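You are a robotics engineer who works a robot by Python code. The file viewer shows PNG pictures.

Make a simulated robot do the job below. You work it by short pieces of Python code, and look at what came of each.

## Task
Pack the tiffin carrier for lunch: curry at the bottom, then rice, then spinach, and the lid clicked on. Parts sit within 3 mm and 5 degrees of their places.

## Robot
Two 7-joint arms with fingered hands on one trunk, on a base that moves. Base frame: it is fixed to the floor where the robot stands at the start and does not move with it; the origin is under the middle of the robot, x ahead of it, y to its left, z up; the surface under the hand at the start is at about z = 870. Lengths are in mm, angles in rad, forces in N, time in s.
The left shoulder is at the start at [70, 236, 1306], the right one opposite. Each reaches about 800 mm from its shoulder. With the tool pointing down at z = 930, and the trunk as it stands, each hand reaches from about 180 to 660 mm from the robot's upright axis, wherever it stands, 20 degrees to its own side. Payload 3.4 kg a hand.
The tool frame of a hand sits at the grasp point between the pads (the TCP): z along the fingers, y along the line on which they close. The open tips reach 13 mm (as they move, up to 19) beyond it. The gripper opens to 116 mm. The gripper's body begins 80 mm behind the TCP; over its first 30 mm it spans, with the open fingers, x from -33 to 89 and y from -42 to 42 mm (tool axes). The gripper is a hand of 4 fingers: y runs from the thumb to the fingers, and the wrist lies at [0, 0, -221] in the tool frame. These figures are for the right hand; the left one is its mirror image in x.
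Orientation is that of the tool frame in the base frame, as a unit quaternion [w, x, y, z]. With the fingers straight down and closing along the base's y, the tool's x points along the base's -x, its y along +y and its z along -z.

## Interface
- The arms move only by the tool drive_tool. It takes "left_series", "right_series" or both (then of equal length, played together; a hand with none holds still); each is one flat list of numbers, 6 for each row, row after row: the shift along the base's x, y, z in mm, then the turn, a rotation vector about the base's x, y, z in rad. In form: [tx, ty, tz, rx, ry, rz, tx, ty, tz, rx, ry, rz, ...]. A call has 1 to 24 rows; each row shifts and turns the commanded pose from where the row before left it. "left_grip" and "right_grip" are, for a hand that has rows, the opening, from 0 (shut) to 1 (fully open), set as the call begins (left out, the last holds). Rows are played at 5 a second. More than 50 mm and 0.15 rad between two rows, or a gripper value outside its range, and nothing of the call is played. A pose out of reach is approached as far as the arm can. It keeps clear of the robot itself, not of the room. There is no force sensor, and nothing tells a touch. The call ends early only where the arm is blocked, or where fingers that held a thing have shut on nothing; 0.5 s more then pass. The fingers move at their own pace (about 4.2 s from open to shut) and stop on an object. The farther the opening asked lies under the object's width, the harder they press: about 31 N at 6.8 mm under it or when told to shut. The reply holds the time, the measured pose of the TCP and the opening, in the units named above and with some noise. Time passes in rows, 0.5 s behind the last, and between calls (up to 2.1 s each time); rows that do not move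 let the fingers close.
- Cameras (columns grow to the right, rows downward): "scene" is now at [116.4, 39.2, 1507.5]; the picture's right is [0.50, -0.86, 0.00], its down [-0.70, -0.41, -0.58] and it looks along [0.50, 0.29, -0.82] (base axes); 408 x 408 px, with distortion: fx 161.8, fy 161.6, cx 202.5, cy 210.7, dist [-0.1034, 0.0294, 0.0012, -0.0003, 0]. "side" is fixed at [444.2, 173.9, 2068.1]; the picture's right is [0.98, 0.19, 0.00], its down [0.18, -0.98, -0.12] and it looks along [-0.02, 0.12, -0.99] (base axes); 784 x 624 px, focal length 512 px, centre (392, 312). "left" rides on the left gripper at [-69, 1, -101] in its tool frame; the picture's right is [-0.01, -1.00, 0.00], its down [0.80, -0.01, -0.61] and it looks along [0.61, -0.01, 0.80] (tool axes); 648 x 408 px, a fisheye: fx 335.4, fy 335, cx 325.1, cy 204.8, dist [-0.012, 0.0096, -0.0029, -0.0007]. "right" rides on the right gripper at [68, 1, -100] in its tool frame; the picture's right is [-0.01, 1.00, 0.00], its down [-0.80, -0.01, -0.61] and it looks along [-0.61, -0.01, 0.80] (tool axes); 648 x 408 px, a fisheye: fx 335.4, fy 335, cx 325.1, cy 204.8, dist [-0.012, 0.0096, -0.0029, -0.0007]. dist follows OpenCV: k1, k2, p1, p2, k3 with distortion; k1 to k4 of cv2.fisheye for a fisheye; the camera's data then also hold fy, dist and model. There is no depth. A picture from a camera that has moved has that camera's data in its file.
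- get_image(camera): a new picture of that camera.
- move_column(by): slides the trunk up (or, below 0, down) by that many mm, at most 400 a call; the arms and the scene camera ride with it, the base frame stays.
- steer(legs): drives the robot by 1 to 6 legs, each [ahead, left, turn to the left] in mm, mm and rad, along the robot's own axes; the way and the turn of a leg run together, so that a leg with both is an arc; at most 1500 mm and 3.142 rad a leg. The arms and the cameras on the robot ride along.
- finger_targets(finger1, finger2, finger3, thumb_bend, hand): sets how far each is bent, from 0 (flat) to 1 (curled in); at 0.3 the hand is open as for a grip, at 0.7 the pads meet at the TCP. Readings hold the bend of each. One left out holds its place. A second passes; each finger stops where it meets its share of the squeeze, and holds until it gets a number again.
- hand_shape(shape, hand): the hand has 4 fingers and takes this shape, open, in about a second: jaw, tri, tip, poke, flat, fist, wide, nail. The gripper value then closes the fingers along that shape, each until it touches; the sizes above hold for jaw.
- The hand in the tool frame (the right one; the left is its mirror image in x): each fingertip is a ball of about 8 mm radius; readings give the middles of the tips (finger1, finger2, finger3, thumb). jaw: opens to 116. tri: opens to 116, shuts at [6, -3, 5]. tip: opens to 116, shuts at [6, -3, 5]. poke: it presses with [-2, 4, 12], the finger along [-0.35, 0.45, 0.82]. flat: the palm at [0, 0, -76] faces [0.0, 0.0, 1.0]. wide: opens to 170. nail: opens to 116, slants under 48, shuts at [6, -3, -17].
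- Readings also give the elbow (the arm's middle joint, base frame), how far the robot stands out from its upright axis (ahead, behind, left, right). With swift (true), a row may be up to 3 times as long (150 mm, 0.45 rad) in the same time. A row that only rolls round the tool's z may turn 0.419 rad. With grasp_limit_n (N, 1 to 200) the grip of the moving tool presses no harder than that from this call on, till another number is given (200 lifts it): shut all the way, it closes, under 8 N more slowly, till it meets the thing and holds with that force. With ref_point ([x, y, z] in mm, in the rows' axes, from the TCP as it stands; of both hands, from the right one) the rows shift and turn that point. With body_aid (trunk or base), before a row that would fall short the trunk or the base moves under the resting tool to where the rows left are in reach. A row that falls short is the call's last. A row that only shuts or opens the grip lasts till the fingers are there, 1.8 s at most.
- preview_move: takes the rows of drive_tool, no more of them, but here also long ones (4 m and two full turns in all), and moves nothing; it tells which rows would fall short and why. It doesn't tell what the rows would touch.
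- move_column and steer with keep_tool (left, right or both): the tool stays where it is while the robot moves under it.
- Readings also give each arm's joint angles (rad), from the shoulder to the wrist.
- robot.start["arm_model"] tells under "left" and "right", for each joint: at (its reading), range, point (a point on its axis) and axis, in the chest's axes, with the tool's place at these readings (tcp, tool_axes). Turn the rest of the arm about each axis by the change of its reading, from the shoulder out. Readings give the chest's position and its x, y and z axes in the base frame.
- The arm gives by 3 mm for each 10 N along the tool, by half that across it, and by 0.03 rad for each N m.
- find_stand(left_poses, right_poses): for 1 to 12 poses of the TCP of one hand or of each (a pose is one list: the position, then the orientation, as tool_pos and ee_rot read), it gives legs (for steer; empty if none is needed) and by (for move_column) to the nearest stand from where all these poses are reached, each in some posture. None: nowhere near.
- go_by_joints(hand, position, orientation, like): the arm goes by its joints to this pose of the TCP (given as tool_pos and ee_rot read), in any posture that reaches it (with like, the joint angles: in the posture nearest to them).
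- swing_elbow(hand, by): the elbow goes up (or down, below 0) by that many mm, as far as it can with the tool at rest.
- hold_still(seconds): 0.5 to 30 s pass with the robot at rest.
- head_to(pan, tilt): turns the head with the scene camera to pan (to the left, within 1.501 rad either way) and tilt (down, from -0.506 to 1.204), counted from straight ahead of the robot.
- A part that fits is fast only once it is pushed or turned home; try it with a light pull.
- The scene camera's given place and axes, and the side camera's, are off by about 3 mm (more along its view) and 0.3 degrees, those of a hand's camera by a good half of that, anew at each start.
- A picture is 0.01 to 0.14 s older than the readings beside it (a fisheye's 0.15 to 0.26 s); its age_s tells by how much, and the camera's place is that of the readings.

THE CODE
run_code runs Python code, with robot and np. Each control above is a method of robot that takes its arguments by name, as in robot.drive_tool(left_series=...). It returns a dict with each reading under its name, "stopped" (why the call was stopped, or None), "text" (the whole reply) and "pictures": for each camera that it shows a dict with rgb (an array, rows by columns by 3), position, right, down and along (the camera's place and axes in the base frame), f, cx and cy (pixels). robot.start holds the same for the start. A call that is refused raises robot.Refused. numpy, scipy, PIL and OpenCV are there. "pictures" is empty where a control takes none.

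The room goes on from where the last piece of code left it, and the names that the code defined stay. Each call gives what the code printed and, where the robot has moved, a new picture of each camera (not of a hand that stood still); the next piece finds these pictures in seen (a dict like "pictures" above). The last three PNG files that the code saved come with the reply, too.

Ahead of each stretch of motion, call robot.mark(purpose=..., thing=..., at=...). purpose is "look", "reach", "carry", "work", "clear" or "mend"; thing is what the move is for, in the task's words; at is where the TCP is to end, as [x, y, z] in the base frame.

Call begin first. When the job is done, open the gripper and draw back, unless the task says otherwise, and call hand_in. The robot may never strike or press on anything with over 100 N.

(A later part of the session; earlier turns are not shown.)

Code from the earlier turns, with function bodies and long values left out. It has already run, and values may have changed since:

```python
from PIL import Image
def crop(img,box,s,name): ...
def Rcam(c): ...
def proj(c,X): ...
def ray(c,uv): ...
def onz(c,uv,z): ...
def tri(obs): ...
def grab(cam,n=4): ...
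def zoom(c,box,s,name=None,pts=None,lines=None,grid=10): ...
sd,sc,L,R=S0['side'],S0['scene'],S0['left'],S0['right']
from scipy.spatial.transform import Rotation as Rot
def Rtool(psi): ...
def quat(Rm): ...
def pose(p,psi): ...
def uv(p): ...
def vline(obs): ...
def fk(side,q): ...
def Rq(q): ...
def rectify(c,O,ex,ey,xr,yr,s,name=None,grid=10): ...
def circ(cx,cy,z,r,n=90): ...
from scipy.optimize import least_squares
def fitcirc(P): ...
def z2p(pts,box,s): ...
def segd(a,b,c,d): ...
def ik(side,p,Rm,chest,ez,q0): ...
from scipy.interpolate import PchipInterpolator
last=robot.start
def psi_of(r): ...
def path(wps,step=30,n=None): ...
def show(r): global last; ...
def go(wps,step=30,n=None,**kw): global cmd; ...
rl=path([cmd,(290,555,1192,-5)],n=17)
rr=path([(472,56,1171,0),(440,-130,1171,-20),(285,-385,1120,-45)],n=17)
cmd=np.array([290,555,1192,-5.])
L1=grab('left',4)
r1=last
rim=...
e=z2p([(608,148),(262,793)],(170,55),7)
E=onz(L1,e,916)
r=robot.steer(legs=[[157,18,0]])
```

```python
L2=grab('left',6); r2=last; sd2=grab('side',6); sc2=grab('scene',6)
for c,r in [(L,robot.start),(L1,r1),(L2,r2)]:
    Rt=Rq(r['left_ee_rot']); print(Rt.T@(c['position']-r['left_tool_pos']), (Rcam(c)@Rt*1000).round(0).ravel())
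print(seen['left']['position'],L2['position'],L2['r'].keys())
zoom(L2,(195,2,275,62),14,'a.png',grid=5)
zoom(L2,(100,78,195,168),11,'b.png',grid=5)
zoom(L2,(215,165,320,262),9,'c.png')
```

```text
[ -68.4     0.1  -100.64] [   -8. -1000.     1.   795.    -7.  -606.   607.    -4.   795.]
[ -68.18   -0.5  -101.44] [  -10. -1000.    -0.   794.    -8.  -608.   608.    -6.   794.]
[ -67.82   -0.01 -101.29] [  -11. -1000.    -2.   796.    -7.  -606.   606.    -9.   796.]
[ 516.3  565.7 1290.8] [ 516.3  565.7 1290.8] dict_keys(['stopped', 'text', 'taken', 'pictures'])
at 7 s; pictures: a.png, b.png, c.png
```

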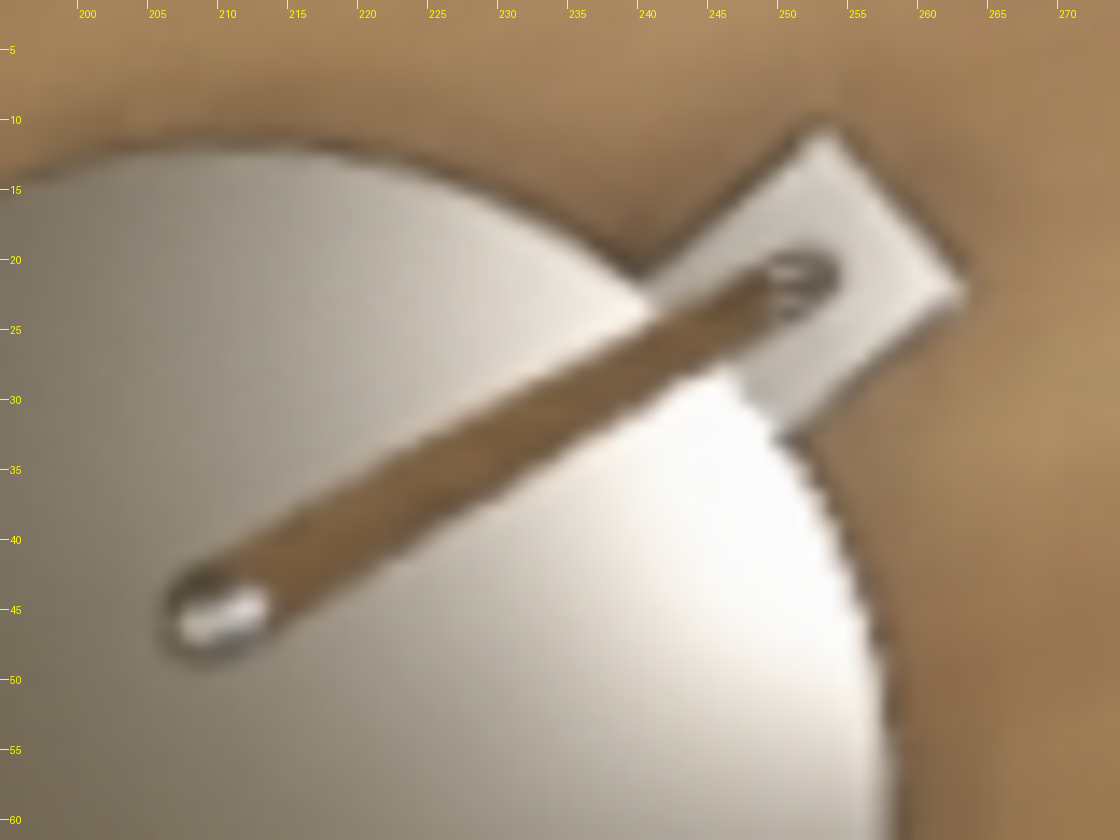

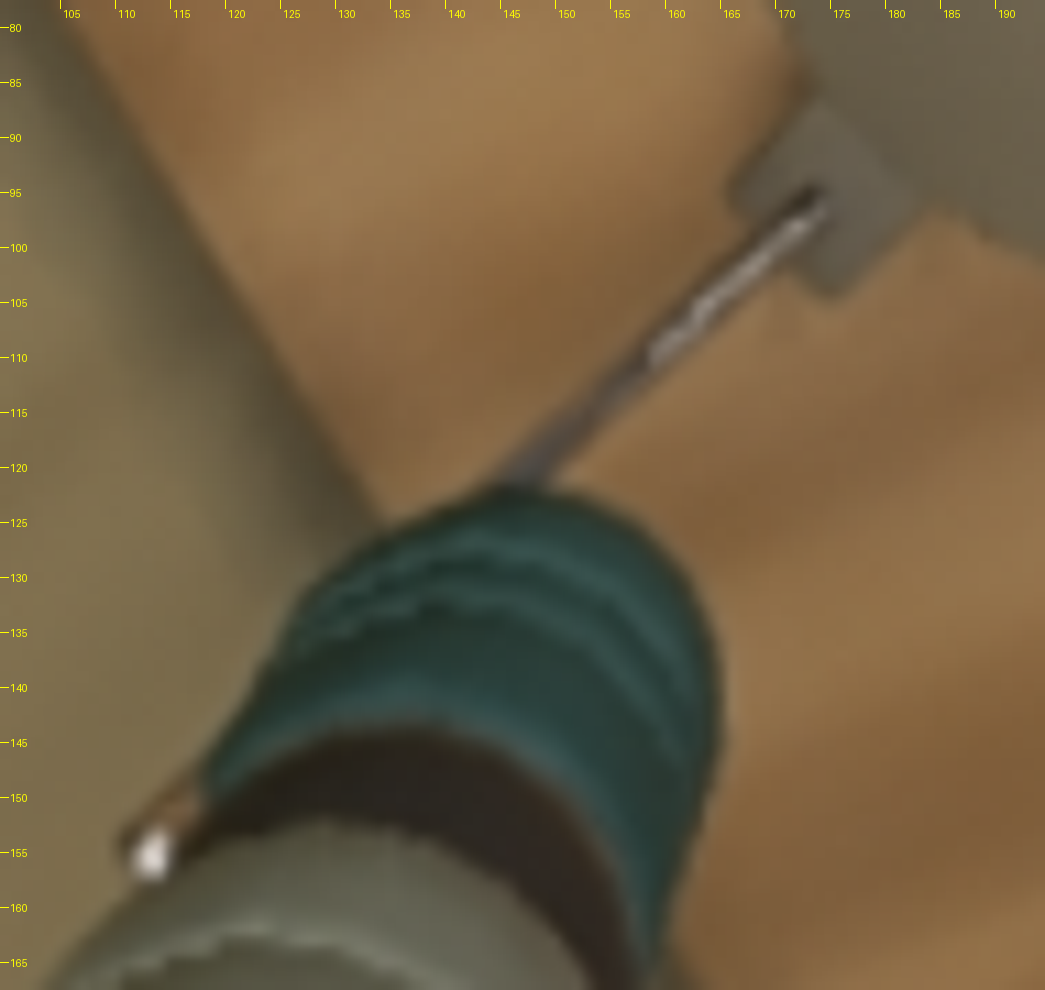

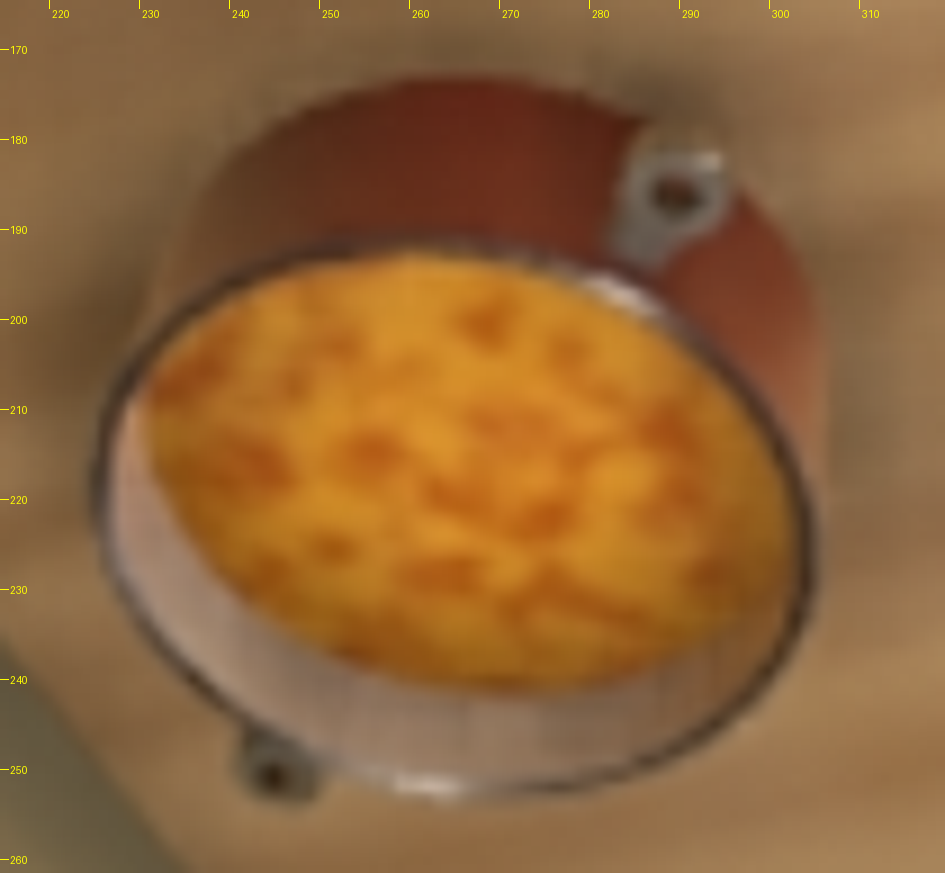

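```python
def pair(E): return (E.mean(0).round(1),round(float(np.linalg.norm(E[1]-E[0])),1),round(float(np.degrees(np.arctan2(*(E[1]-E[0])[[1,0]]))),2))
for z in (1044,1047,1050): E=onz(L2,[(209.9,45.1),(113.3,154.3)],z); print(E.round(1).tolist(),pair(E))
for z in (870,873,876): E=onz(L2,[(252.3,21.3),(173.8,95.9)],z); print(E.round(1).tolist(),pair(E))
print('tabs',onz(L2,[(253.3,10.3),(263.5,22.1),(165.5,95.2),(175,105.6)],873))
print('ear',tri([(L1,e[0]),(L2,(289.5,186.1))]),tri([(L1,e[1]),(L2,(245.2,250))]))
rim2=z2p([(90,490),(130,375),(250,272),(410,234),(600,268),(740,385),(820,560),(770,690),(650,775),(500,799),(350,772),(190,685),(112,580)],(215,165),9)
for z in (915,920,925): print(z,fitcirc(onz(L2,rim2,z)),fitcirc(onz(L1,rim,z)))
print(pair(onz(L2,[(289.5,186.1),(245.2,250)],916)))
print('food',tri([(L1,(233.5,100)),(L2,(268.5,200.5))]))
zoom(L1,(40,0,100,30),14,'a.png',grid=5)
zoom(L2,(345,0,470,60),10,'b.png',grid=5)
```

```text
[[484.3, 654.9, 1044.0], [405.1, 779.4, 1044.0]] (array([ 444.7,  717.2, 1044. ]), 147.6, 122.46)
[[484.7, 653.8, 1047.0], [406.5, 776.8, 1047.0]] (array([ 445.6,  715.3, 1047. ]), 145.8, 122.46)
[[485.1, 652.7, 1050.0], [407.8, 774.2, 1050.0]] (array([ 446.5,  713.5, 1050. ]), 144.0, 122.46)
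[[482.9, 658.1, 870.0], [401.5, 786.4, 870.0]] (array([442.2, 722.2, 870. ]), 151.9, 122.37)
[[483.1, 657.4, 873.0], [402.3, 784.8, 873.0]] (array([442.7, 721.1, 873. ]), 150.9, 122.37)
[[483.4, 656.8, 876.0], [403.2, 783.3, 876.0]] (array([443.3, 720. , 876. ]), 149.8, 122.37)
tabs [[496.89 654.23 873.  ]
 [479.93 643.86 873.  ]
 [405.79 797.41 873.  ]
 [387.86 787.09 873.  ]]
ear (array([258.94, 637.05, 906.12]), [array([-0.3,  0.1]), array([ 0.2, -0.1])]) (array([137.8 , 730.73, 905.28]), [array([-0.3,  0.1]), array([ 0.2, -0.1])])
915 [198.96 683.53  61.74   0.79] [199.   682.66  61.56   0.59]
920 [203.18 681.96  60.92   0.78] [201.1  680.87  60.74   0.59]
925 [207.4  680.39  60.1    0.77] [203.19 679.08  59.93   0.58]
(array([206.8, 681.1, 916. ]), 148.6, 142.19)
food (array([227.41, 674.72, 893.4 ]), [array([-0.3,  0.1]), array([ 0.2, -0.1])])
at 7 s; pictures: a.png, b.png
```

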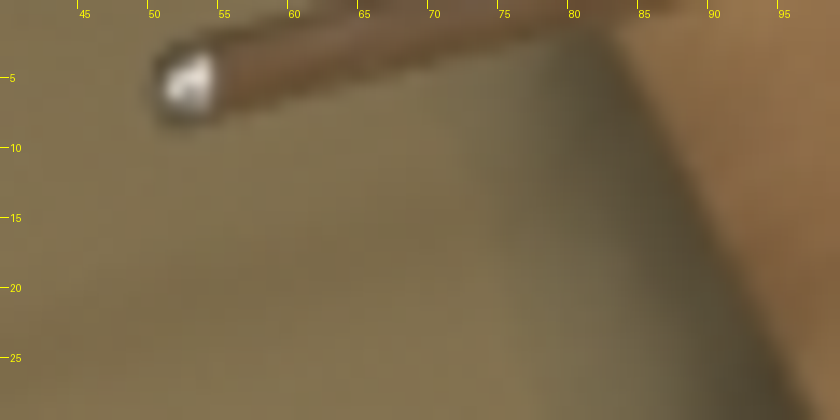

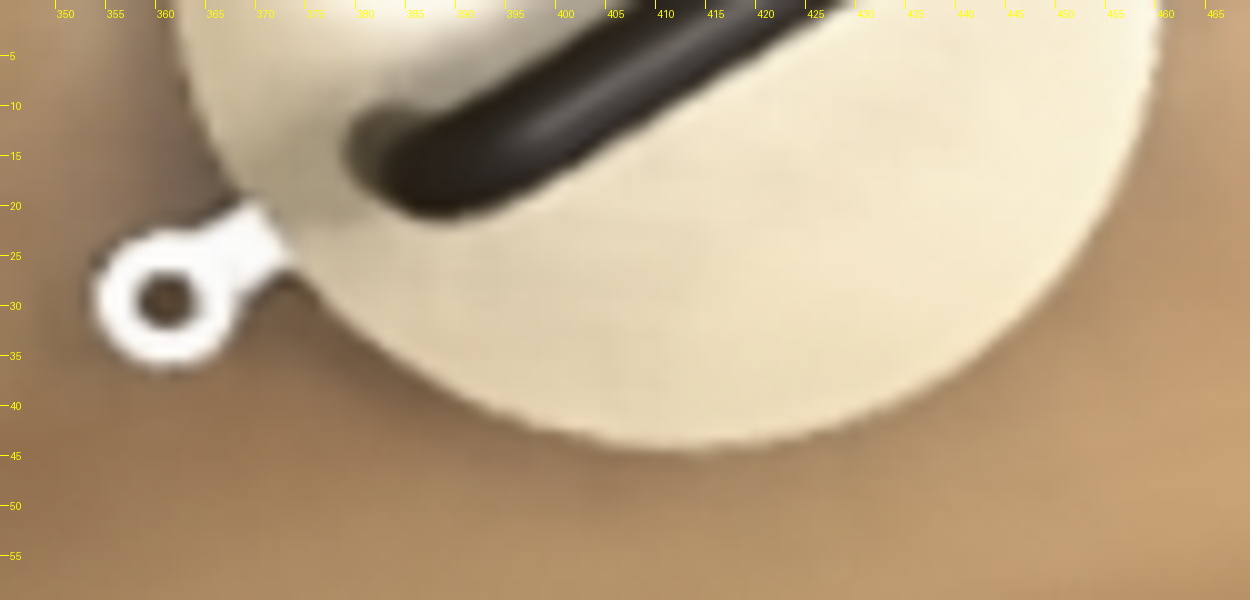

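```python
print('A tip',tri([(L1,(53.3,5.4)),(L2,(113.3,154.3))]))
cmd=np.array([448.4,572.5,1190,-5.1])
wp=[(330,650,1130,-4),(207,681,1015,-2.8),(198.5,683,960,-2.7)]
t=robot.preview_move(left_series=path([cmd]+wp).ravel().tolist())['text'];print(t)
if t.startswith('every'):
    robot.mark(purpose='reach',thing='curry tin',at=[198,683,908])
    r=robot.hand_shape(shape='wide',hand='left'); print(r['left_bend'],r['left_fingertips'])
    r=go(wp,left_grip=0.88); print(r['left_bend'],r['left_fingertips'])
    L3=grab('left',4); r3=last
```

```text
A tip (array([ 400.76,  787.76, 1034.3 ]), [array([-0.1,  0. ]), array([ 0., -0.])])
every row is in reach
left fingertips at the last pose, as now bent (base frame): [[219.0, 747.0, 955.0], [181.0, 749.0, 955.0], [174.0, 617.0, 955.0], [212.0, 615.0, 955.0]]
[0.0, 0.0, 0.0, 0.0] [[-18.8, 94.1, -12.9], [18.9, 94.3, -12.6], [19.3, -93.0, -12.2], [-19.0, -94.3, -13.9]]
t 11.8 stopped None L [197.5, 681.9, 960.5] psi -3.21 zaxis [    4.1     1.9 -1000. ] w 147.6 elbow [59.2, 468.3, 1352.9] q [1.23, 2.346, -1.965, 1.587, -1.29, 0.942, -2.524] chest [157.0, 19.3, 1305.6]
[0.13, 0.13, 0.12, 0.31] [[-18.9, 81.9, -4.3], [18.7, 81.7, -4.6], [19.4, -83.0, -5.5], [-19.0, -82.4, -6.0]]
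at 12 s; pictures: scene, left, side
```

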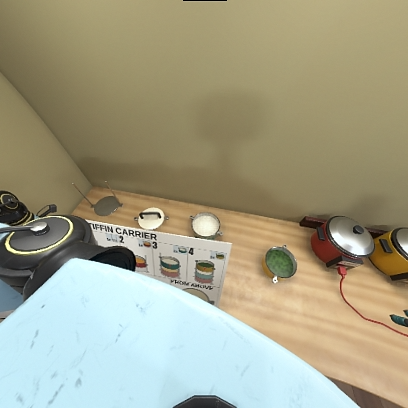

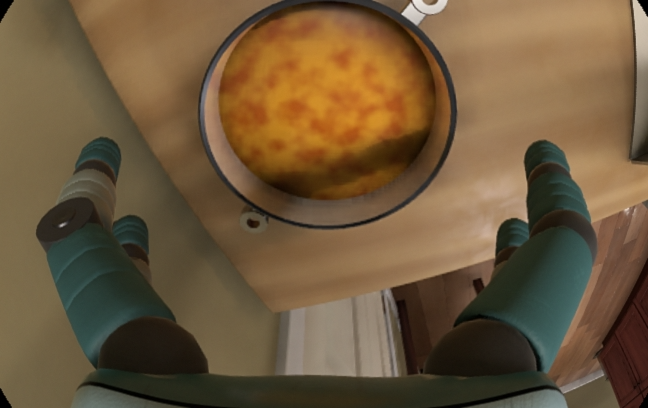

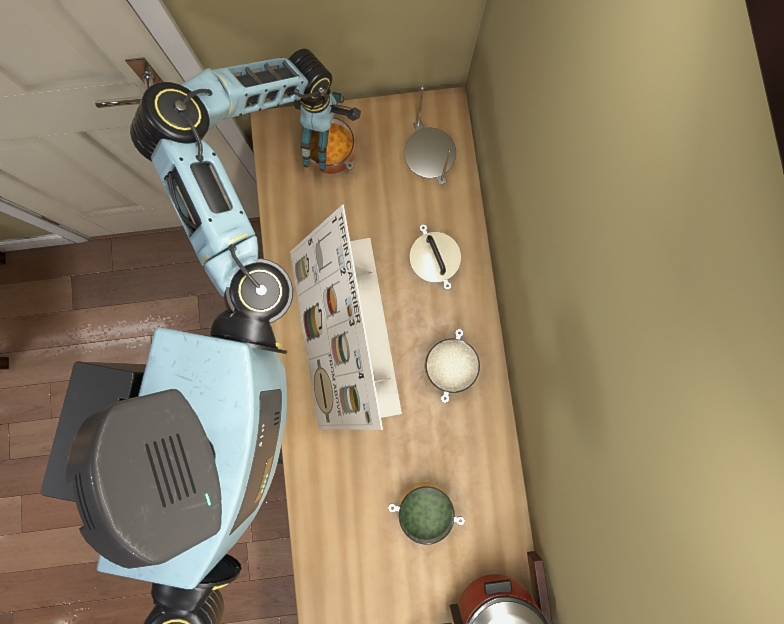

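```python
from scipy.ndimage import map_coordinates,gaussian_filter1d
def rimfit(c,cx,cy,z,r=60.5,w=4,tr=None,it=2):
    img=c['rgb'].astype(float); H,W=img.shape[:2]
    for k in range(it):
        pts=[]
        for t in (np.radians(np.arange(0,360,3)) if tr is None else np.radians(tr)):
            rs=np.arange(r-w,r+w,0.1); Pw=np.c_[cx+rs*np.cos(t),cy+rs*np.sin(t),np.full(len(rs),z)]; m=proj(c,Pw)
            if m[:,1].min()<1 or m[:,1].max()>H-2 or m[:,0].min()<1 or m[:,0].max()>W-2: continue
            v=map_coordinates(img[...,0]-0.5*img[...,2],[m[:,1],m[:,0]],order=1); g=gaussian_filter1d(v,3,order=1); i=np.argmax(g)
            if 3<i<len(rs)-4: pts.append(Pw[i])
        pts=np.array(pts)
        s=least_squares(lambda p:np.hypot(pts[:,0]-p[0],pts[:,1]-p[1])-p[2],[cx,cy,r],loss='cauchy',f_scale=0.4)
        cx,cy,r=s.x; ok=np.abs(s.fun)<1; w=2.5
    return np.r_[s.x,np.std(s.fun[ok]),ok.sum()],proj(c,pts[ok])
for z in (911,915,919):
    print(z,rimfit(L3,198.5,682,z,61.5)[0],rimfit(L2,199+(z-915)*.84,683.5-(z-915)*.3,z,61.5)[0],rimfit(L1,199,682.6,z,61.5)[0])
f,pp=rimfit(L3,198.5,682,915,61.5)
zoom(L3,(185,0,470,250),4,'a.png',pts=pp,grid=20)
rectify(L3,(0,0,907),(0,-1,0),(-1,0,0),(-765,-600),(-285,-115),6,'b.png')
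```

```text
911 [198.29 685.29  61.66   0.53  69.  ] [195.71 685.25  62.92   0.42  84.  ] [196.89 684.57  62.39   0.38 110.  ]
915 [199.21 681.02  63.62   0.18 104.  ] [199.08 683.98  62.26   0.42  85.  ] [198.57 683.14  61.73   0.37 110.  ]
919 [201.   680.96  61.89   0.17 104.  ] [202.46 682.71  61.6    0.43  86.  ] [200.25 681.71  61.08   0.36 110.  ]
at 12 s; pictures: a.png, b.png
```

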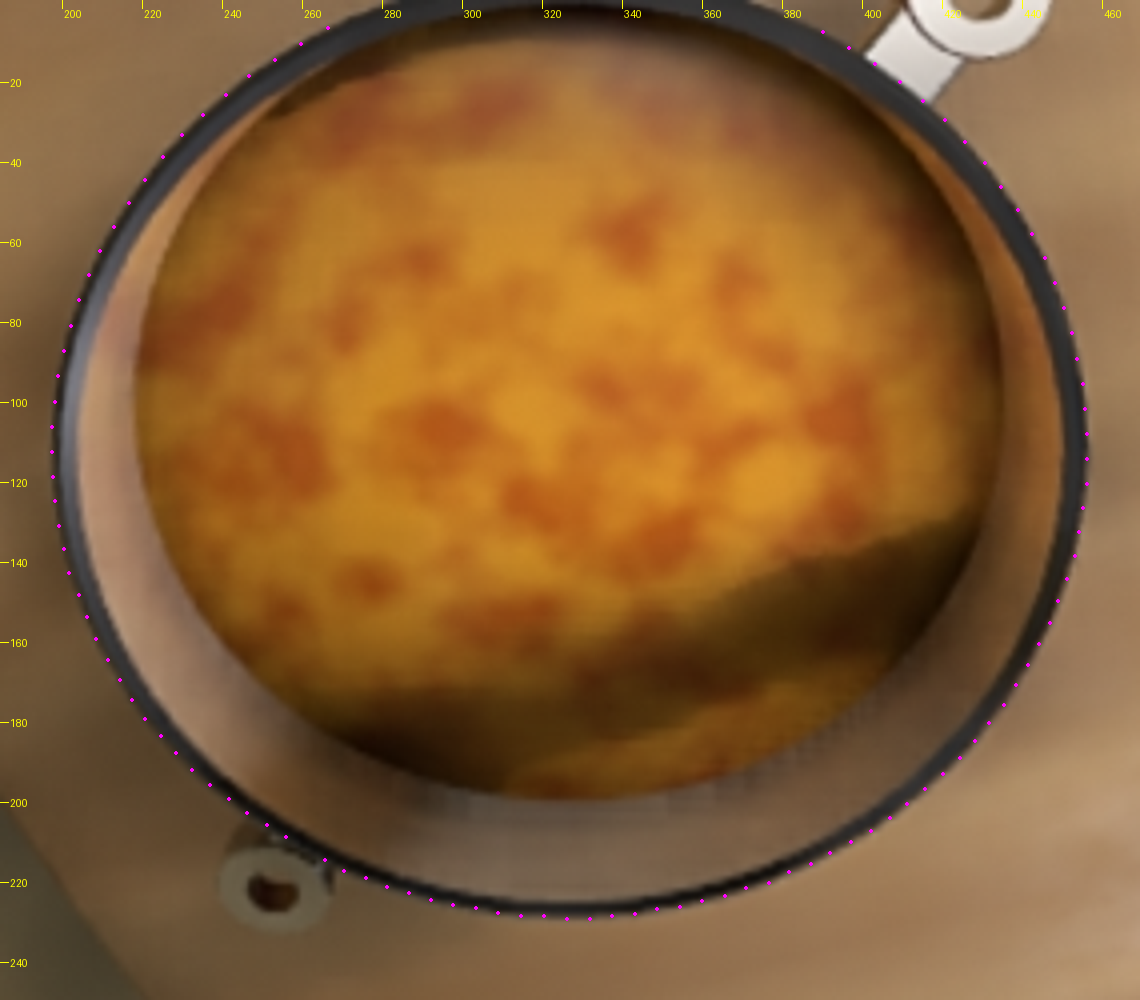

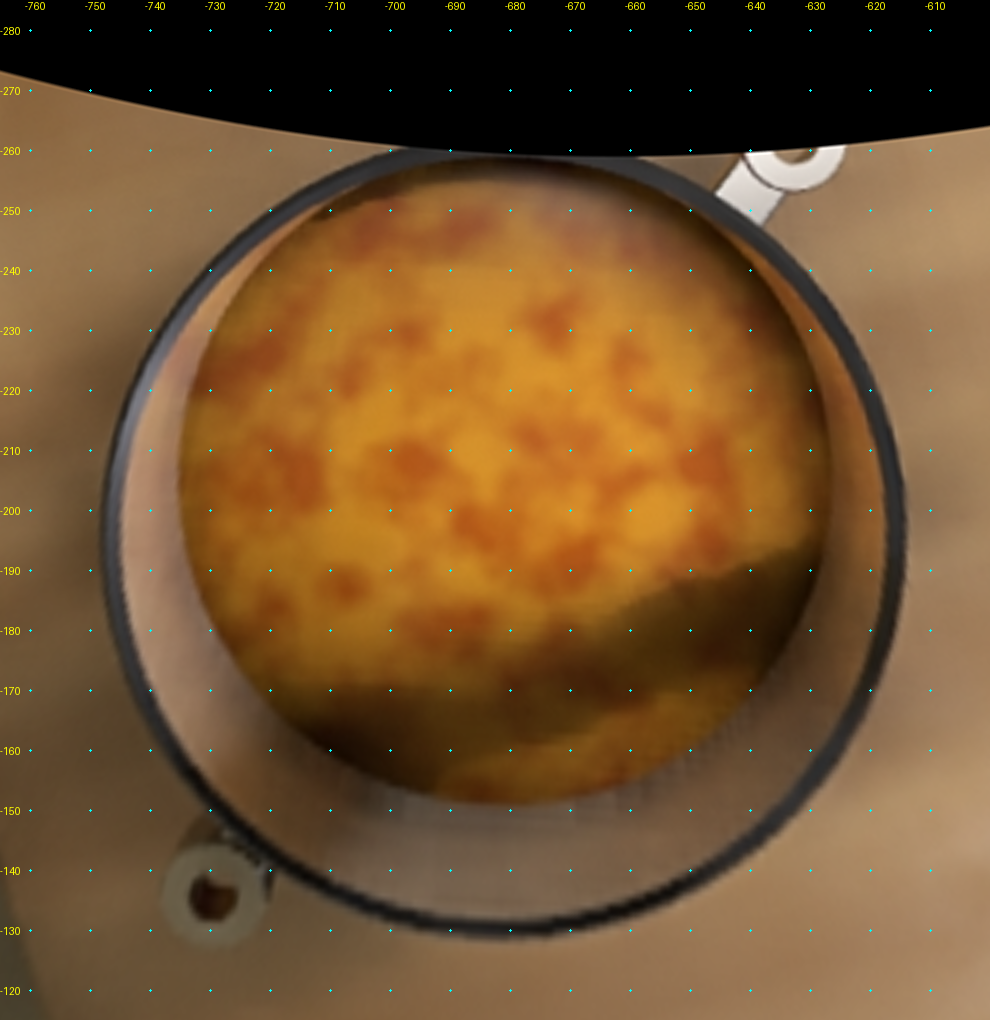

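```python
cal=[(L,robot.start),(L1,r1),(L2,r2),(L3,r3)]
def recal():
    global cpos,cR
    cpos=np.mean([Rq(r['left_ee_rot']).T@(c['position']-r['left_tool_pos']) for c,r in cal],0)
    cR=Rot.from_matrix([Rcam(c)@Rq(r['left_ee_rot']) for c,r in cal]).mean().as_matrix()
recal()
def toolpose(c):
    Rt=cR.T@Rot.from_matrix(Rcam(c)).as_matrix(); return c['position']-Rt@cpos,Rt
def tp(c):
    p,Rt=toolpose(c); return np.r_[p,np.degrees(np.arctan2(-Rt[1,0],-Rt[0,0])),Rt[:2,2]*1000]
def intool(c):
    d=dict(c); d['position']=cpos; d['right'],d['down'],d['along']=cR; return d
print(cpos,tp(L2),tp(L3),cmd)
off=cmd-tp(L3)[:4]
robot.mark(purpose='reach',thing='curry tin',at=[201.5,681,911])
r=go([np.array([201.5,681,911,-2.7])+off],n=5)
r=robot.drive_tool(left_series=[0]*6,left_grip=0.55); show(r); print(r['text'])
L4=grab('left',4); r4=last; print(tp(L4))
```

```text
[ -68.04    0.12 -101.07] [ 448.78  572.05 1189.58   -5.29    2.35    1.87] [196.62 682.66 960.79  -3.2   -2.34   1.76] [198.5 683.  960.   -2.7]
t 13.1 stopped None L [202.0, 681.1, 910.1] psi -2.64 zaxis [    2.    -0. -1000.] w 147.6 elbow [81.3, 483.1, 1329.8] q [1.306, 2.239, -2.131, 1.504, -1.283, 0.827, -2.513] chest [157.2, 19.4, 1305.6]
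t 14.5 stopped None L [200.5, 680.8, 913.2] psi -2.64 zaxis [    0.     2. -1000.] w 119.3 elbow [75.4, 483.7, 1330.8] q [1.302, 2.243, -2.126, 1.508, -1.283, 0.831, -2.513] chest [155.6, 17.6, 1306.4]
clock: 14.5
left_tool_pos: [200.5, 680.8, 913.2]
left_ee_rot: [0.0, 0.023, 1.0, 0.001]
left_width: 119.3
left_shape: wide
left_bend: [0.3, 0.3, 0.29, 0.31]
left_fingertips: [[-19.8, 65.3, 4.4], [19.7, 66.1, 3.2], [19.1, -67.2, 3.4], [-19.0, -67.5, 2.1]]
left_joint angles: [1.302, 2.243, -2.126, 1.508, -1.283, 0.831, -2.513]
left_elbow: [75.4, 483.7, 1330.8]
right_tool_pos: [440.0, -371.5, 1119.4]
right_ee_rot: [0.001, 0.384, 0.924, 0.002]
right_width: 116.1
right_shape: jaw
right_bend: [0.3, 0.3, 0.3, 0.3]
right_fingertips: [[19.2, 66.3, 4.9], [-19.2, 66.2, 5.8], [-18.5, -66.4, 4.8], [20.0, -65.9, 4.8]]
right_joint angles: [1.429, 1.934, -1.312, 2.402, 1.696, -1.614, -0.307]
right_elbow: [156.6, -479.8, 1323.9]
left joints allow a turn about the tool's z of: [0.524, -6.283]
trunk travel left (down, up): [-813.0, 127.0]
robot x, y, heading: [157.0, 19.5, 0.0]
stands out: [356.0, 263.0, 738.0, 567.0]
chest position: [155.6, 17.6, 1306.4]
chest axes: [[1.0, -0.0018, 0.0001], [0.0018, 1.0, 0.0002], [-0.0001, -0.0002, 1.0]]
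head pan, tilt: [0.529, 0.951]
[199.53 680.31 913.1   -2.68  -3.98   1.44]
at 15 s; pictures: scene, left, side
```

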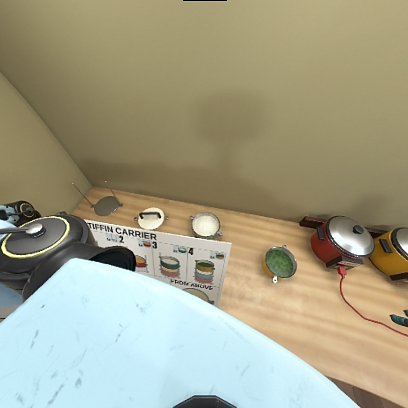

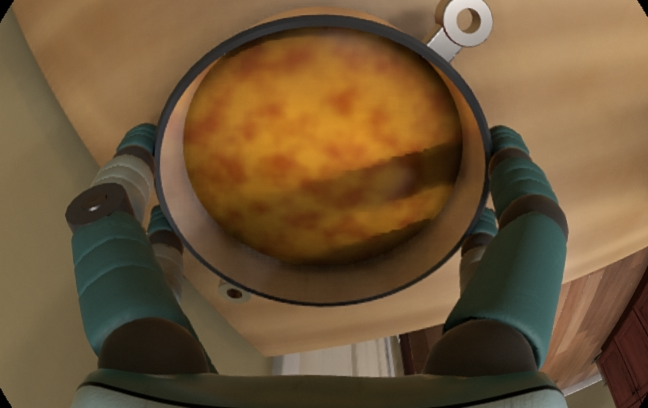

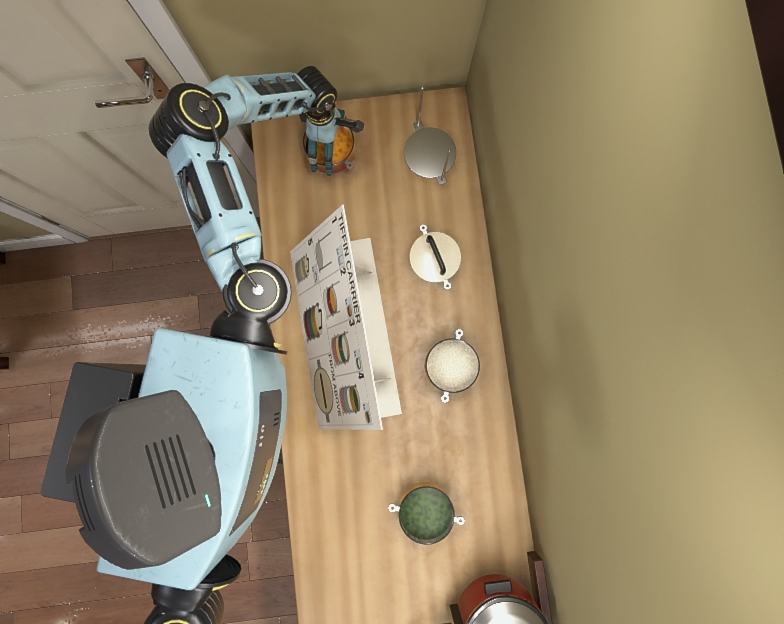

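```python
print('rim in tool',rimfit(intool(L4),0,0,-7.5,61.2)[0])
robot.mark(purpose='carry',thing='curry tin',at=[443,719,916])
r=go([cmd+[0,0,22,0]],n=3)
L5=grab('left',4); cal.append((L5,last)); print(tp(L5)); print('rim in tool',rimfit(intool(L5),0,0,-7.5,61.2)[0])
zoom(L5,(130,0,520,330),3.3,'a.png',grid=20)
```

```text
rim in tool [  1.9    0.61  62.29   0.24 101.  ]
t 15.7 stopped None L [201.7, 681.4, 934.9] psi -2.18 zaxis [    2.1     4.  -1000. ] w 111.9 elbow [72.5, 477.6, 1341.4] q [1.276, 2.292, -2.047, 1.552, -1.306, 0.887, -2.491] chest [155.6, 17.8, 1306.7]
[200.59 680.75 934.15  -2.26  -3.13   4.75]
rim in tool [-2.03 -2.51 60.36  0.57 57.  ]
at 16 s; pictures: scene, left, side, a.png
```

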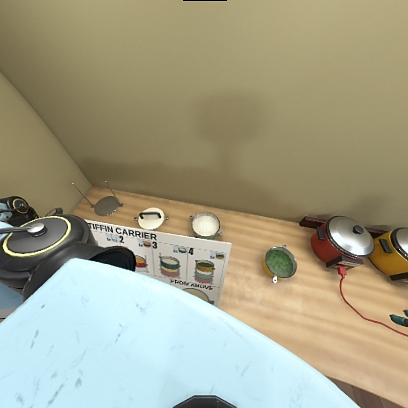

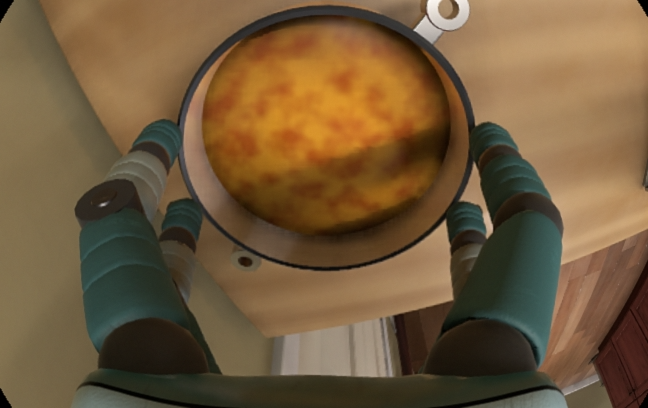

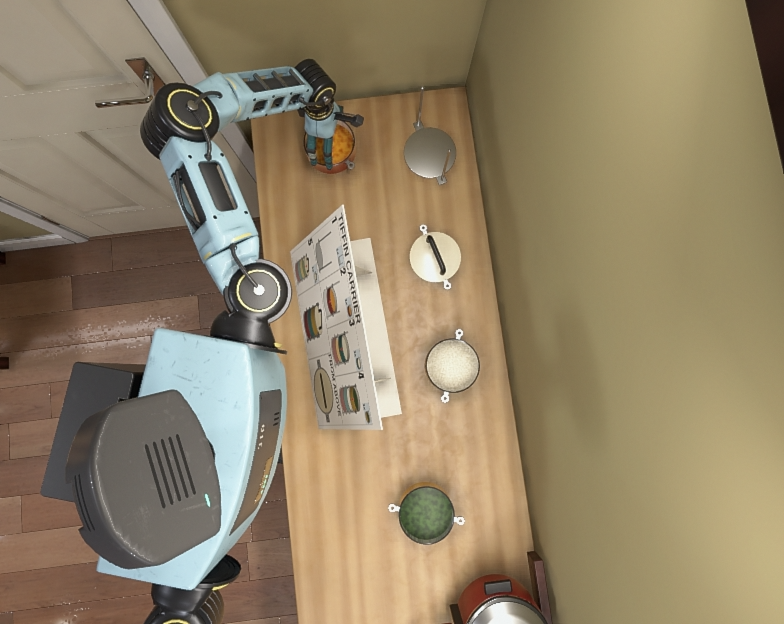

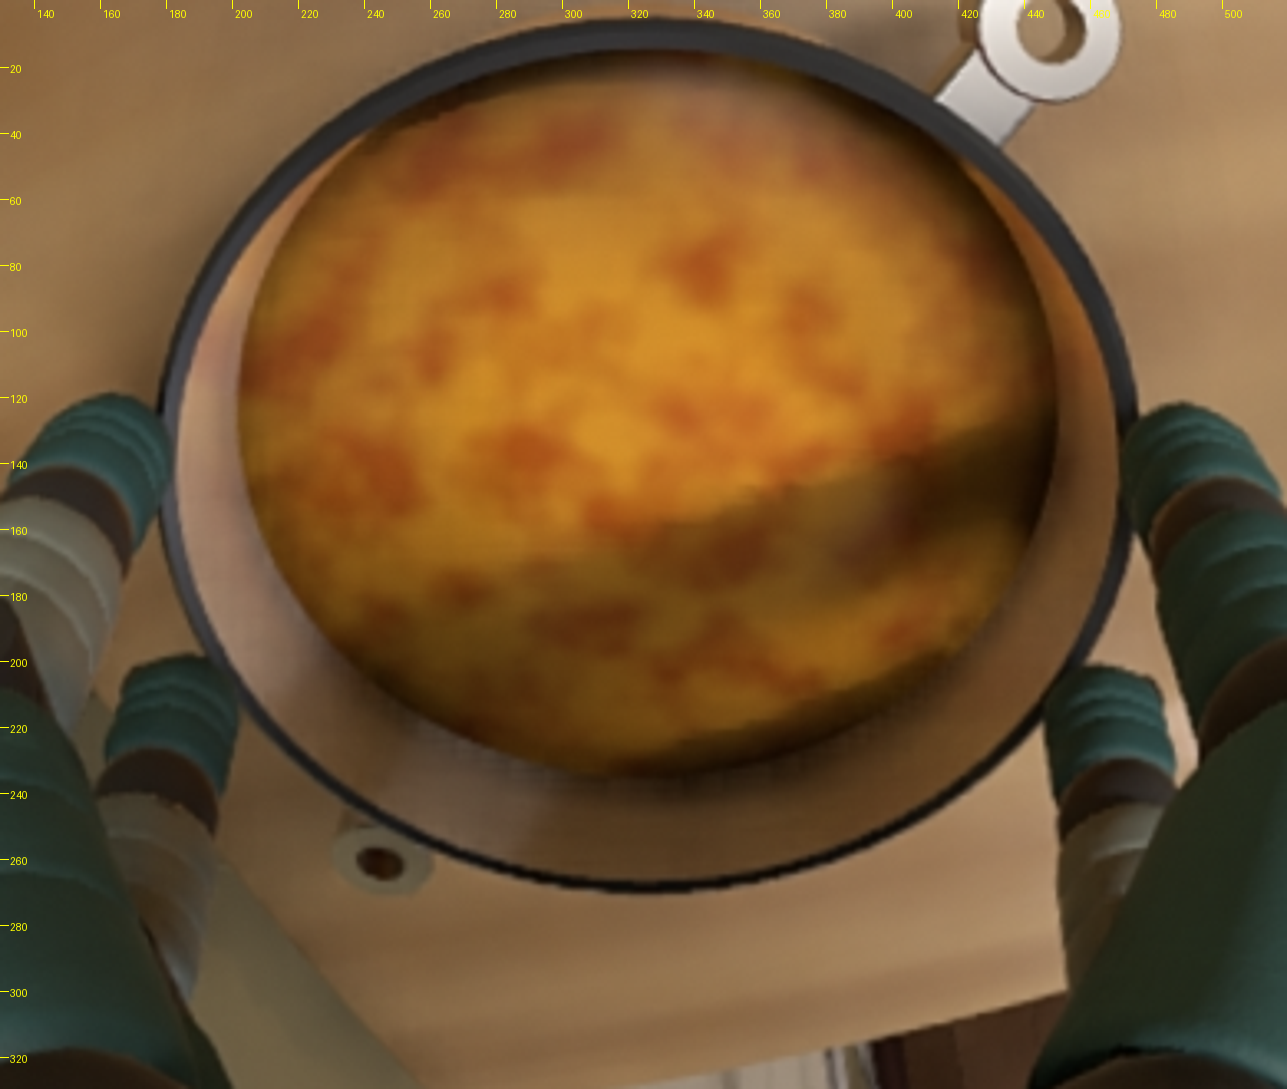

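```python
def rim3d(c,px,R0=61.2):
    # px: a few rough outer-rim pixels; level circle of radius R0
    zc=c['position'][2]; s=np.sign(c['along'][2]); z=zc+s*100
    f=fitcirc(onz(c,px,z)); z=zc+(z-zc)*R0/f[2]; f=fitcirc(onz(c,px,z))
    for i in range(2):
        f,pp=rimfit(c,f[0],f[1],z,R0,w=2.5); k=R0/f[2]; f[:2]=c['position'][:2]+(f[:2]-c['position'][:2])*k; z=zc+(z-zc)*k
    return np.r_[f[:2],z,f[3:]],pp
p5=[(178,140),(325,5),(473,140),(325,270)]; p4=[(154,160),(322,14),(490,160),(325,306)]
print(last['left_fingertips'],last['left_bend'])
print('L4',rim3d(L4,p4)[0],rim3d(intool(L4),p4)[0])
print('L5',rim3d(L5,p5)[0],rim3d(intool(L5),p5)[0])
c=grab('left',1); print('now',rim3d(c,p5)[0],rim3d(intool(c),p5)[0])
print(last['pictures'].keys())
if 'left' in last['pictures']: print(rim3d(last['pictures']['left'],p5)[0])
s=grab('side',4)
a=zoom(sd2,(295,105,365,185),8); b=zoom(s,(295,105,365,185),8)
im=Image.new('RGB',(1120,640)); im.paste(a,(0,0)); im.paste(b,(560,0)); im.save('b.png')
zoom(L4,(50,0,590,380),2.6,'a.png',grid=20)
```

```text
[[-18.5, 58.6, 7.0], [18.2, 58.4, 6.7], [19.2, -60.9, 6.1], [-19.2, -63.5, 5.2]] [0.35, 0.35, 0.34, 0.31]
L4 [199.68 680.96 921.52   0.27 104.  ] [  0.68   0.6   -9.14   0.26 102.  ]
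L5 [202.16 679.98 921.35   0.17 103.  ] [ -0.88  -0.89  12.18   0.2  105.  ]
now [202.17 679.99 921.37   0.17 103.  ] [ -0.88  -0.9   12.18   0.17 104.  ]
dict_keys([])
at 16 s; pictures: b.png, a.png
```

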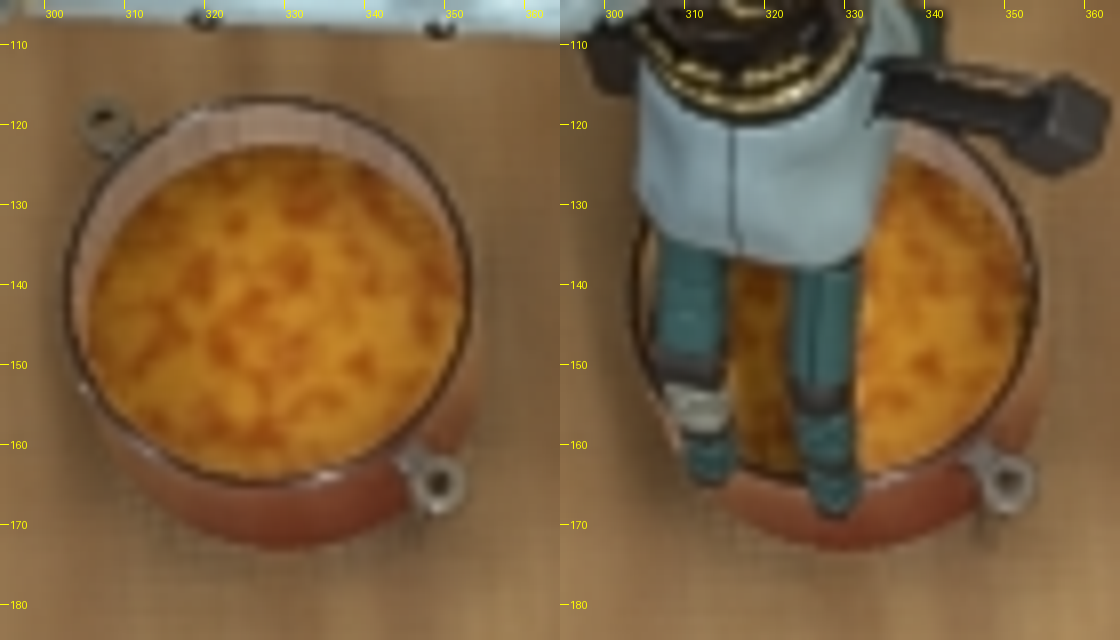

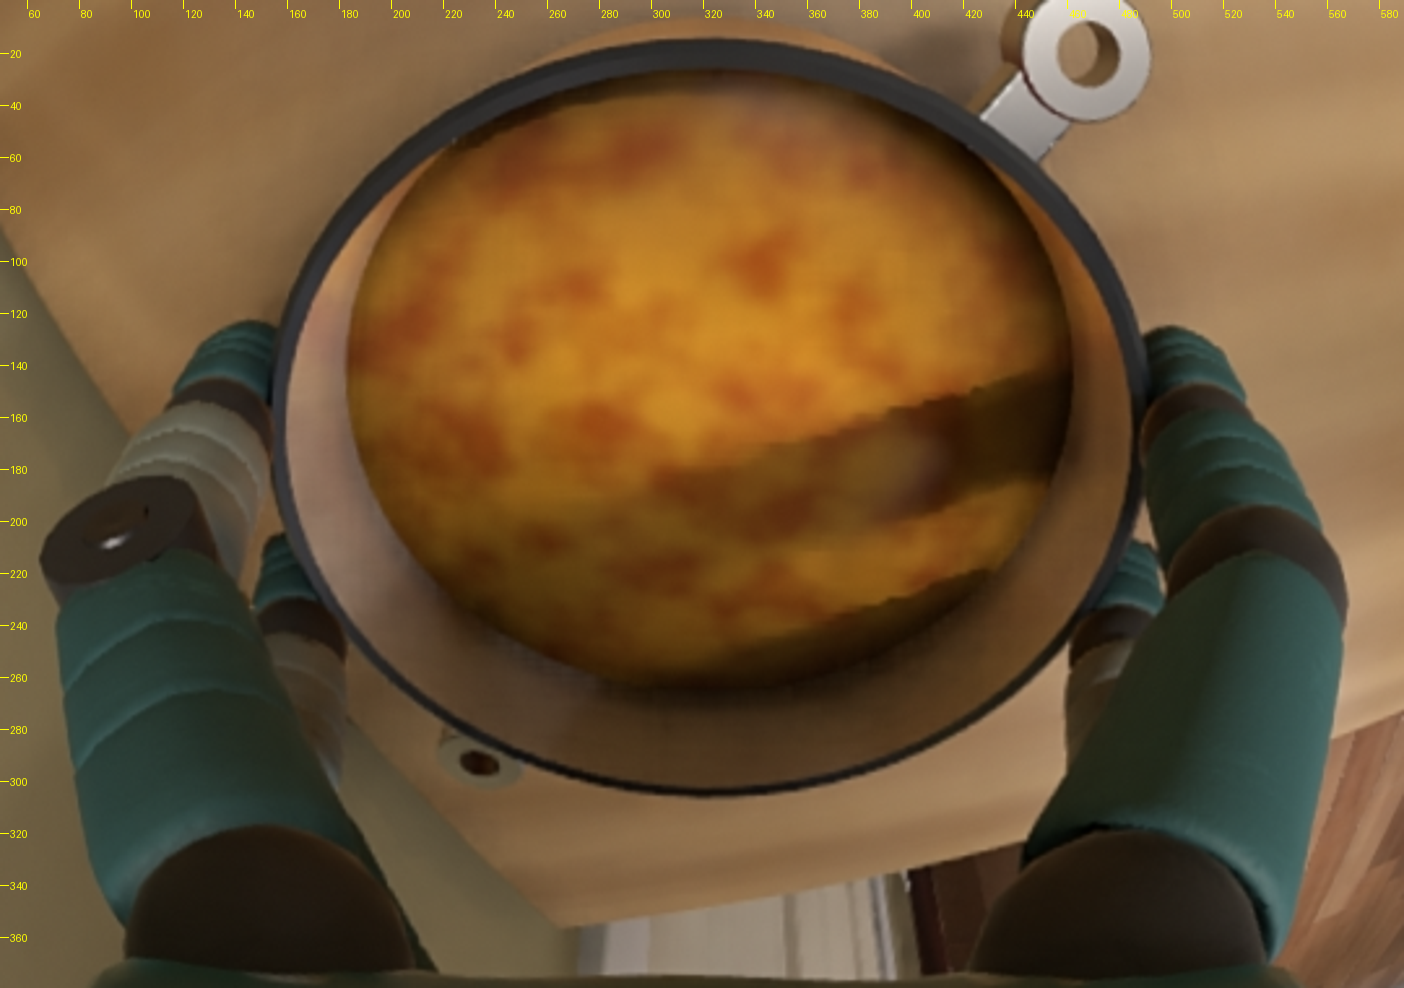

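```python
def state(tag,px=None):
    c=grab('left',2); s=grab('scene',1)
    print(tag,'t',last['clock'],'tool',tp(c),'cmd',cmd,'scene',s['position'],'w',last['left_width'],last['left_bend'],last['left_fingertips'])
    if px is not None: print('    rim',rim3d(c,px)[0],rim3d(intool(c),px)[0])
    return c
def rimpx(c,zt): return proj(intool(c),[(61.2,0,zt),(-61.2,0,zt),(0,61.2,zt),(0,-61.2,zt)])
def show(r):
    global last; last=r
    if r['stopped']: print('STOPPED',r['stopped'],r['text'])
def grip(g,n=1,**kw):
    r=robot.drive_tool(left_series=[0]*6*n,left_grip=g,**kw); show(r); return r
state('slid')
robot.mark(purpose='mend',thing='curry tin',at=[202,680,914])
grip(0.82); M0=state('open',p5)
p=tp(M0)[:4]
go([cmd+np.array([202.2,680,914,-2.7])-p],n=3); M1=state('down',rimpx(M0,-8))
grip(0.0); M2=state('closed',rimpx(M0,-6))
show(robot.hold_still(seconds=1.0)); M3=state('waited',rimpx(M0,-6))
im=Image.new('RGB',(1296,816))
for i,c in enumerate([L2,L4,M2,M3]): im.paste(Image.fromarray(c['rgb']),((i%2)*648,(i//2)*408))
im.save('a.png')
```

```text
slid t 15.7 tool [200.59 680.75 934.15  -2.26  -3.13   4.75] cmd [203.38 681.34 932.21  -2.2 ] scene [ 269.5   54.5 1508.5] w 111.9 [0.35, 0.35, 0.34, 0.31] [[-18.5, 58.6, 7.0], [18.2, 58.4, 6.7], [19.2, -60.9, 6.1], [-19.2, -63.5, 5.2]]
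open t 16.8 tool [201.64 681.63 933.34  -2.28  -1.65   2.43] cmd [203.38 681.34 932.21  -2.2 ] scene [ 269.7   55.  1508.4] w 140.0 [0.18, 0.18, 0.18, 0.31] [[-19.6, 77.6, -2.7], [18.7, 78.7, -3.2], [19.2, -77.5, -2.0], [-19.8, -77.8, -2.9]]
    rim [202.72 680.82 921.64   0.14 114.  ] [ -0.74  -0.87  11.39   0.14 114.  ]
down t 17.8 tool [201.82 679.69 912.38  -2.65  -2.08   2.55] cmd [203.93 679.71 912.86  -2.62] scene [ 269.7   55.2 1508.4] w 140.3 [0.18, 0.18, 0.18, 0.31] [[-19.7, 78.2, -2.7], [18.7, 78.7, -3.2], [19.6, -78.5, -2.6], [-19.8, -77.8, -2.9]]
    rim [202.68 680.69 920.19   0.11 120.  ] [ -0.38   0.96  -8.17   0.11 120.  ]
closed t 19.5 tool [202.54 679.42 914.9   -2.8   -3.93   2.12] cmd [203.93 679.71 912.86  -2.62] scene [ 269.7   54.5 1508.4] w 114.3 [0.3, 0.31, 0.3, 0.31] [[-19.1, 65.6, 4.9], [19.2, 65.2, 4.6], [19.1, -66.3, 4.3], [-18.8, -65.7, 3.6]]
    rim [202.94 680.65 922.12   0.26 103.  ] [  0.45   1.15  -7.96   0.27 104.  ]
waited t 20.5 tool [202.19 679.89 915.31  -2.95  -2.54   3.06] cmd [203.93 679.71 912.86  -2.62] scene [ 269.7   54.4 1508.4] w 113.5 [0.31, 0.31, 0.31, 0.31] [[-18.8, 65.1, 3.6], [20.3, 64.9, 3.9], [19.0, -65.5, 4.3], [-19.3, -64.8, 5.1]]
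    rim [202.33 681.16 922.18   0.19  98.  ] [ 0.45  1.14 -7.34  0.21 98.  ]
at 20 s; pictures: scene, left, side, a.png
```

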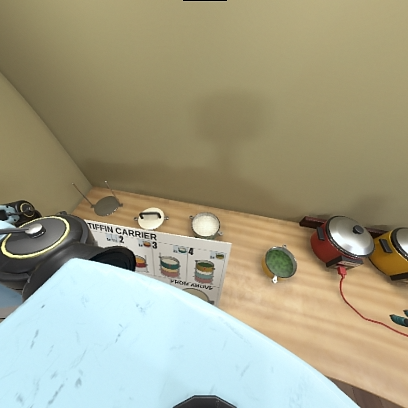

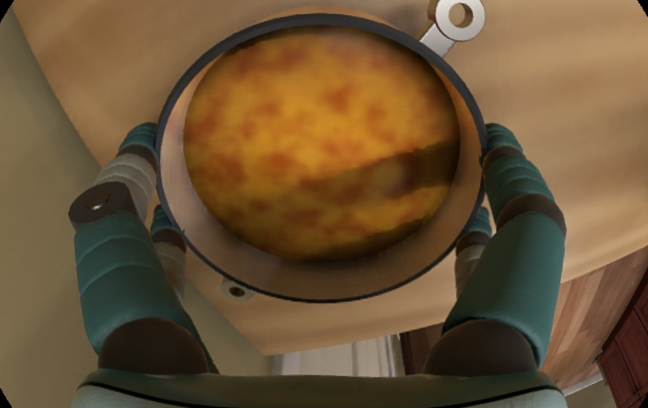

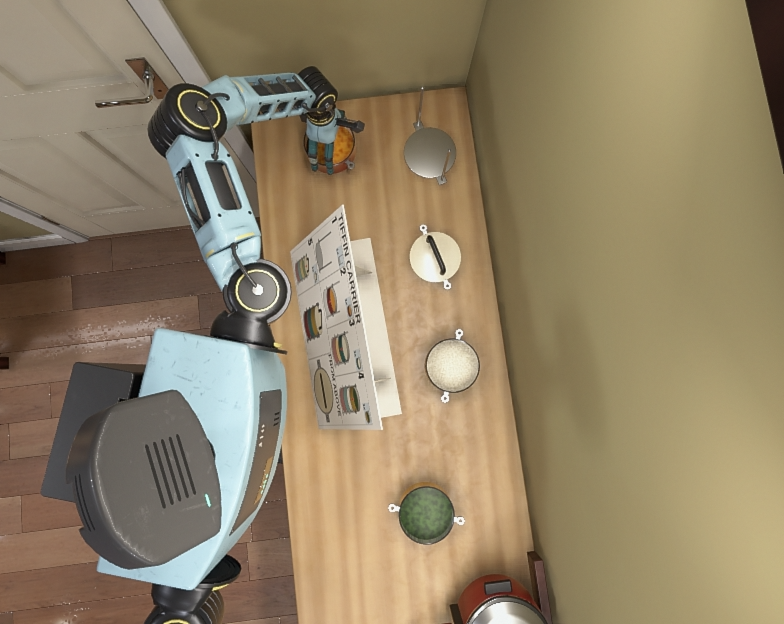

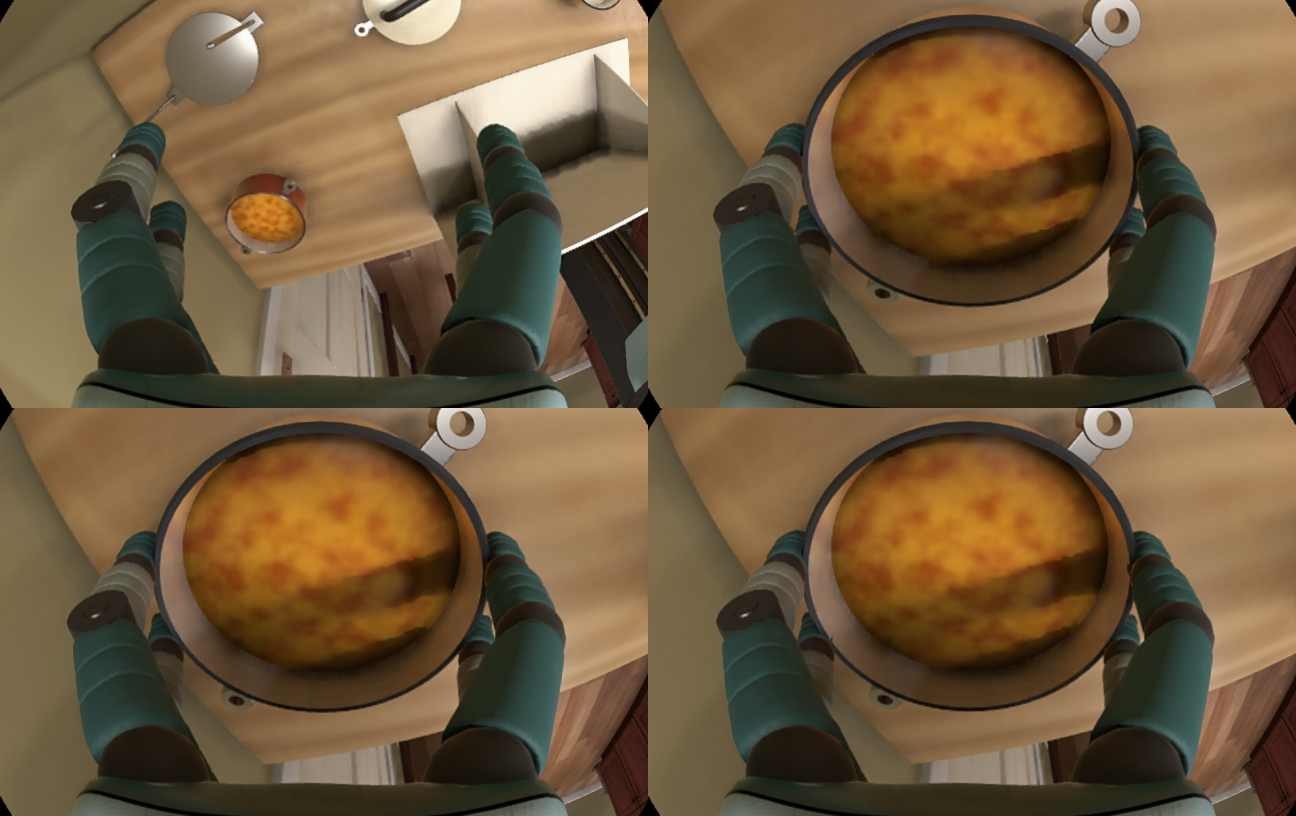

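```python
robot.mark(purpose='carry',thing='curry tin',at=[443,719,919])
go([cmd+[0,0,9,0]],n=4); M4=state('lift9',rimpx(M0,-5))
```

```text
lift9 t 22.1 tool [201.82 681.13 920.67  -2.79  -2.16   0.29] cmd [203.93 679.71 921.86  -2.62] scene [ 269.8   56.2 1508.3] w 112.3 [0.31, 0.32, 0.32, 0.32] [[-18.9, 64.8, 5.7], [20.3, 64.9, 3.9], [19.1, -63.0, 5.2], [-19.0, -63.5, 4.6]]
    rim [201.87 682.56 926.86   0.26 101.  ] [  0.45   1.39  -6.58   0.27 101.  ]
at 22 s; pictures: scene, left, side
```

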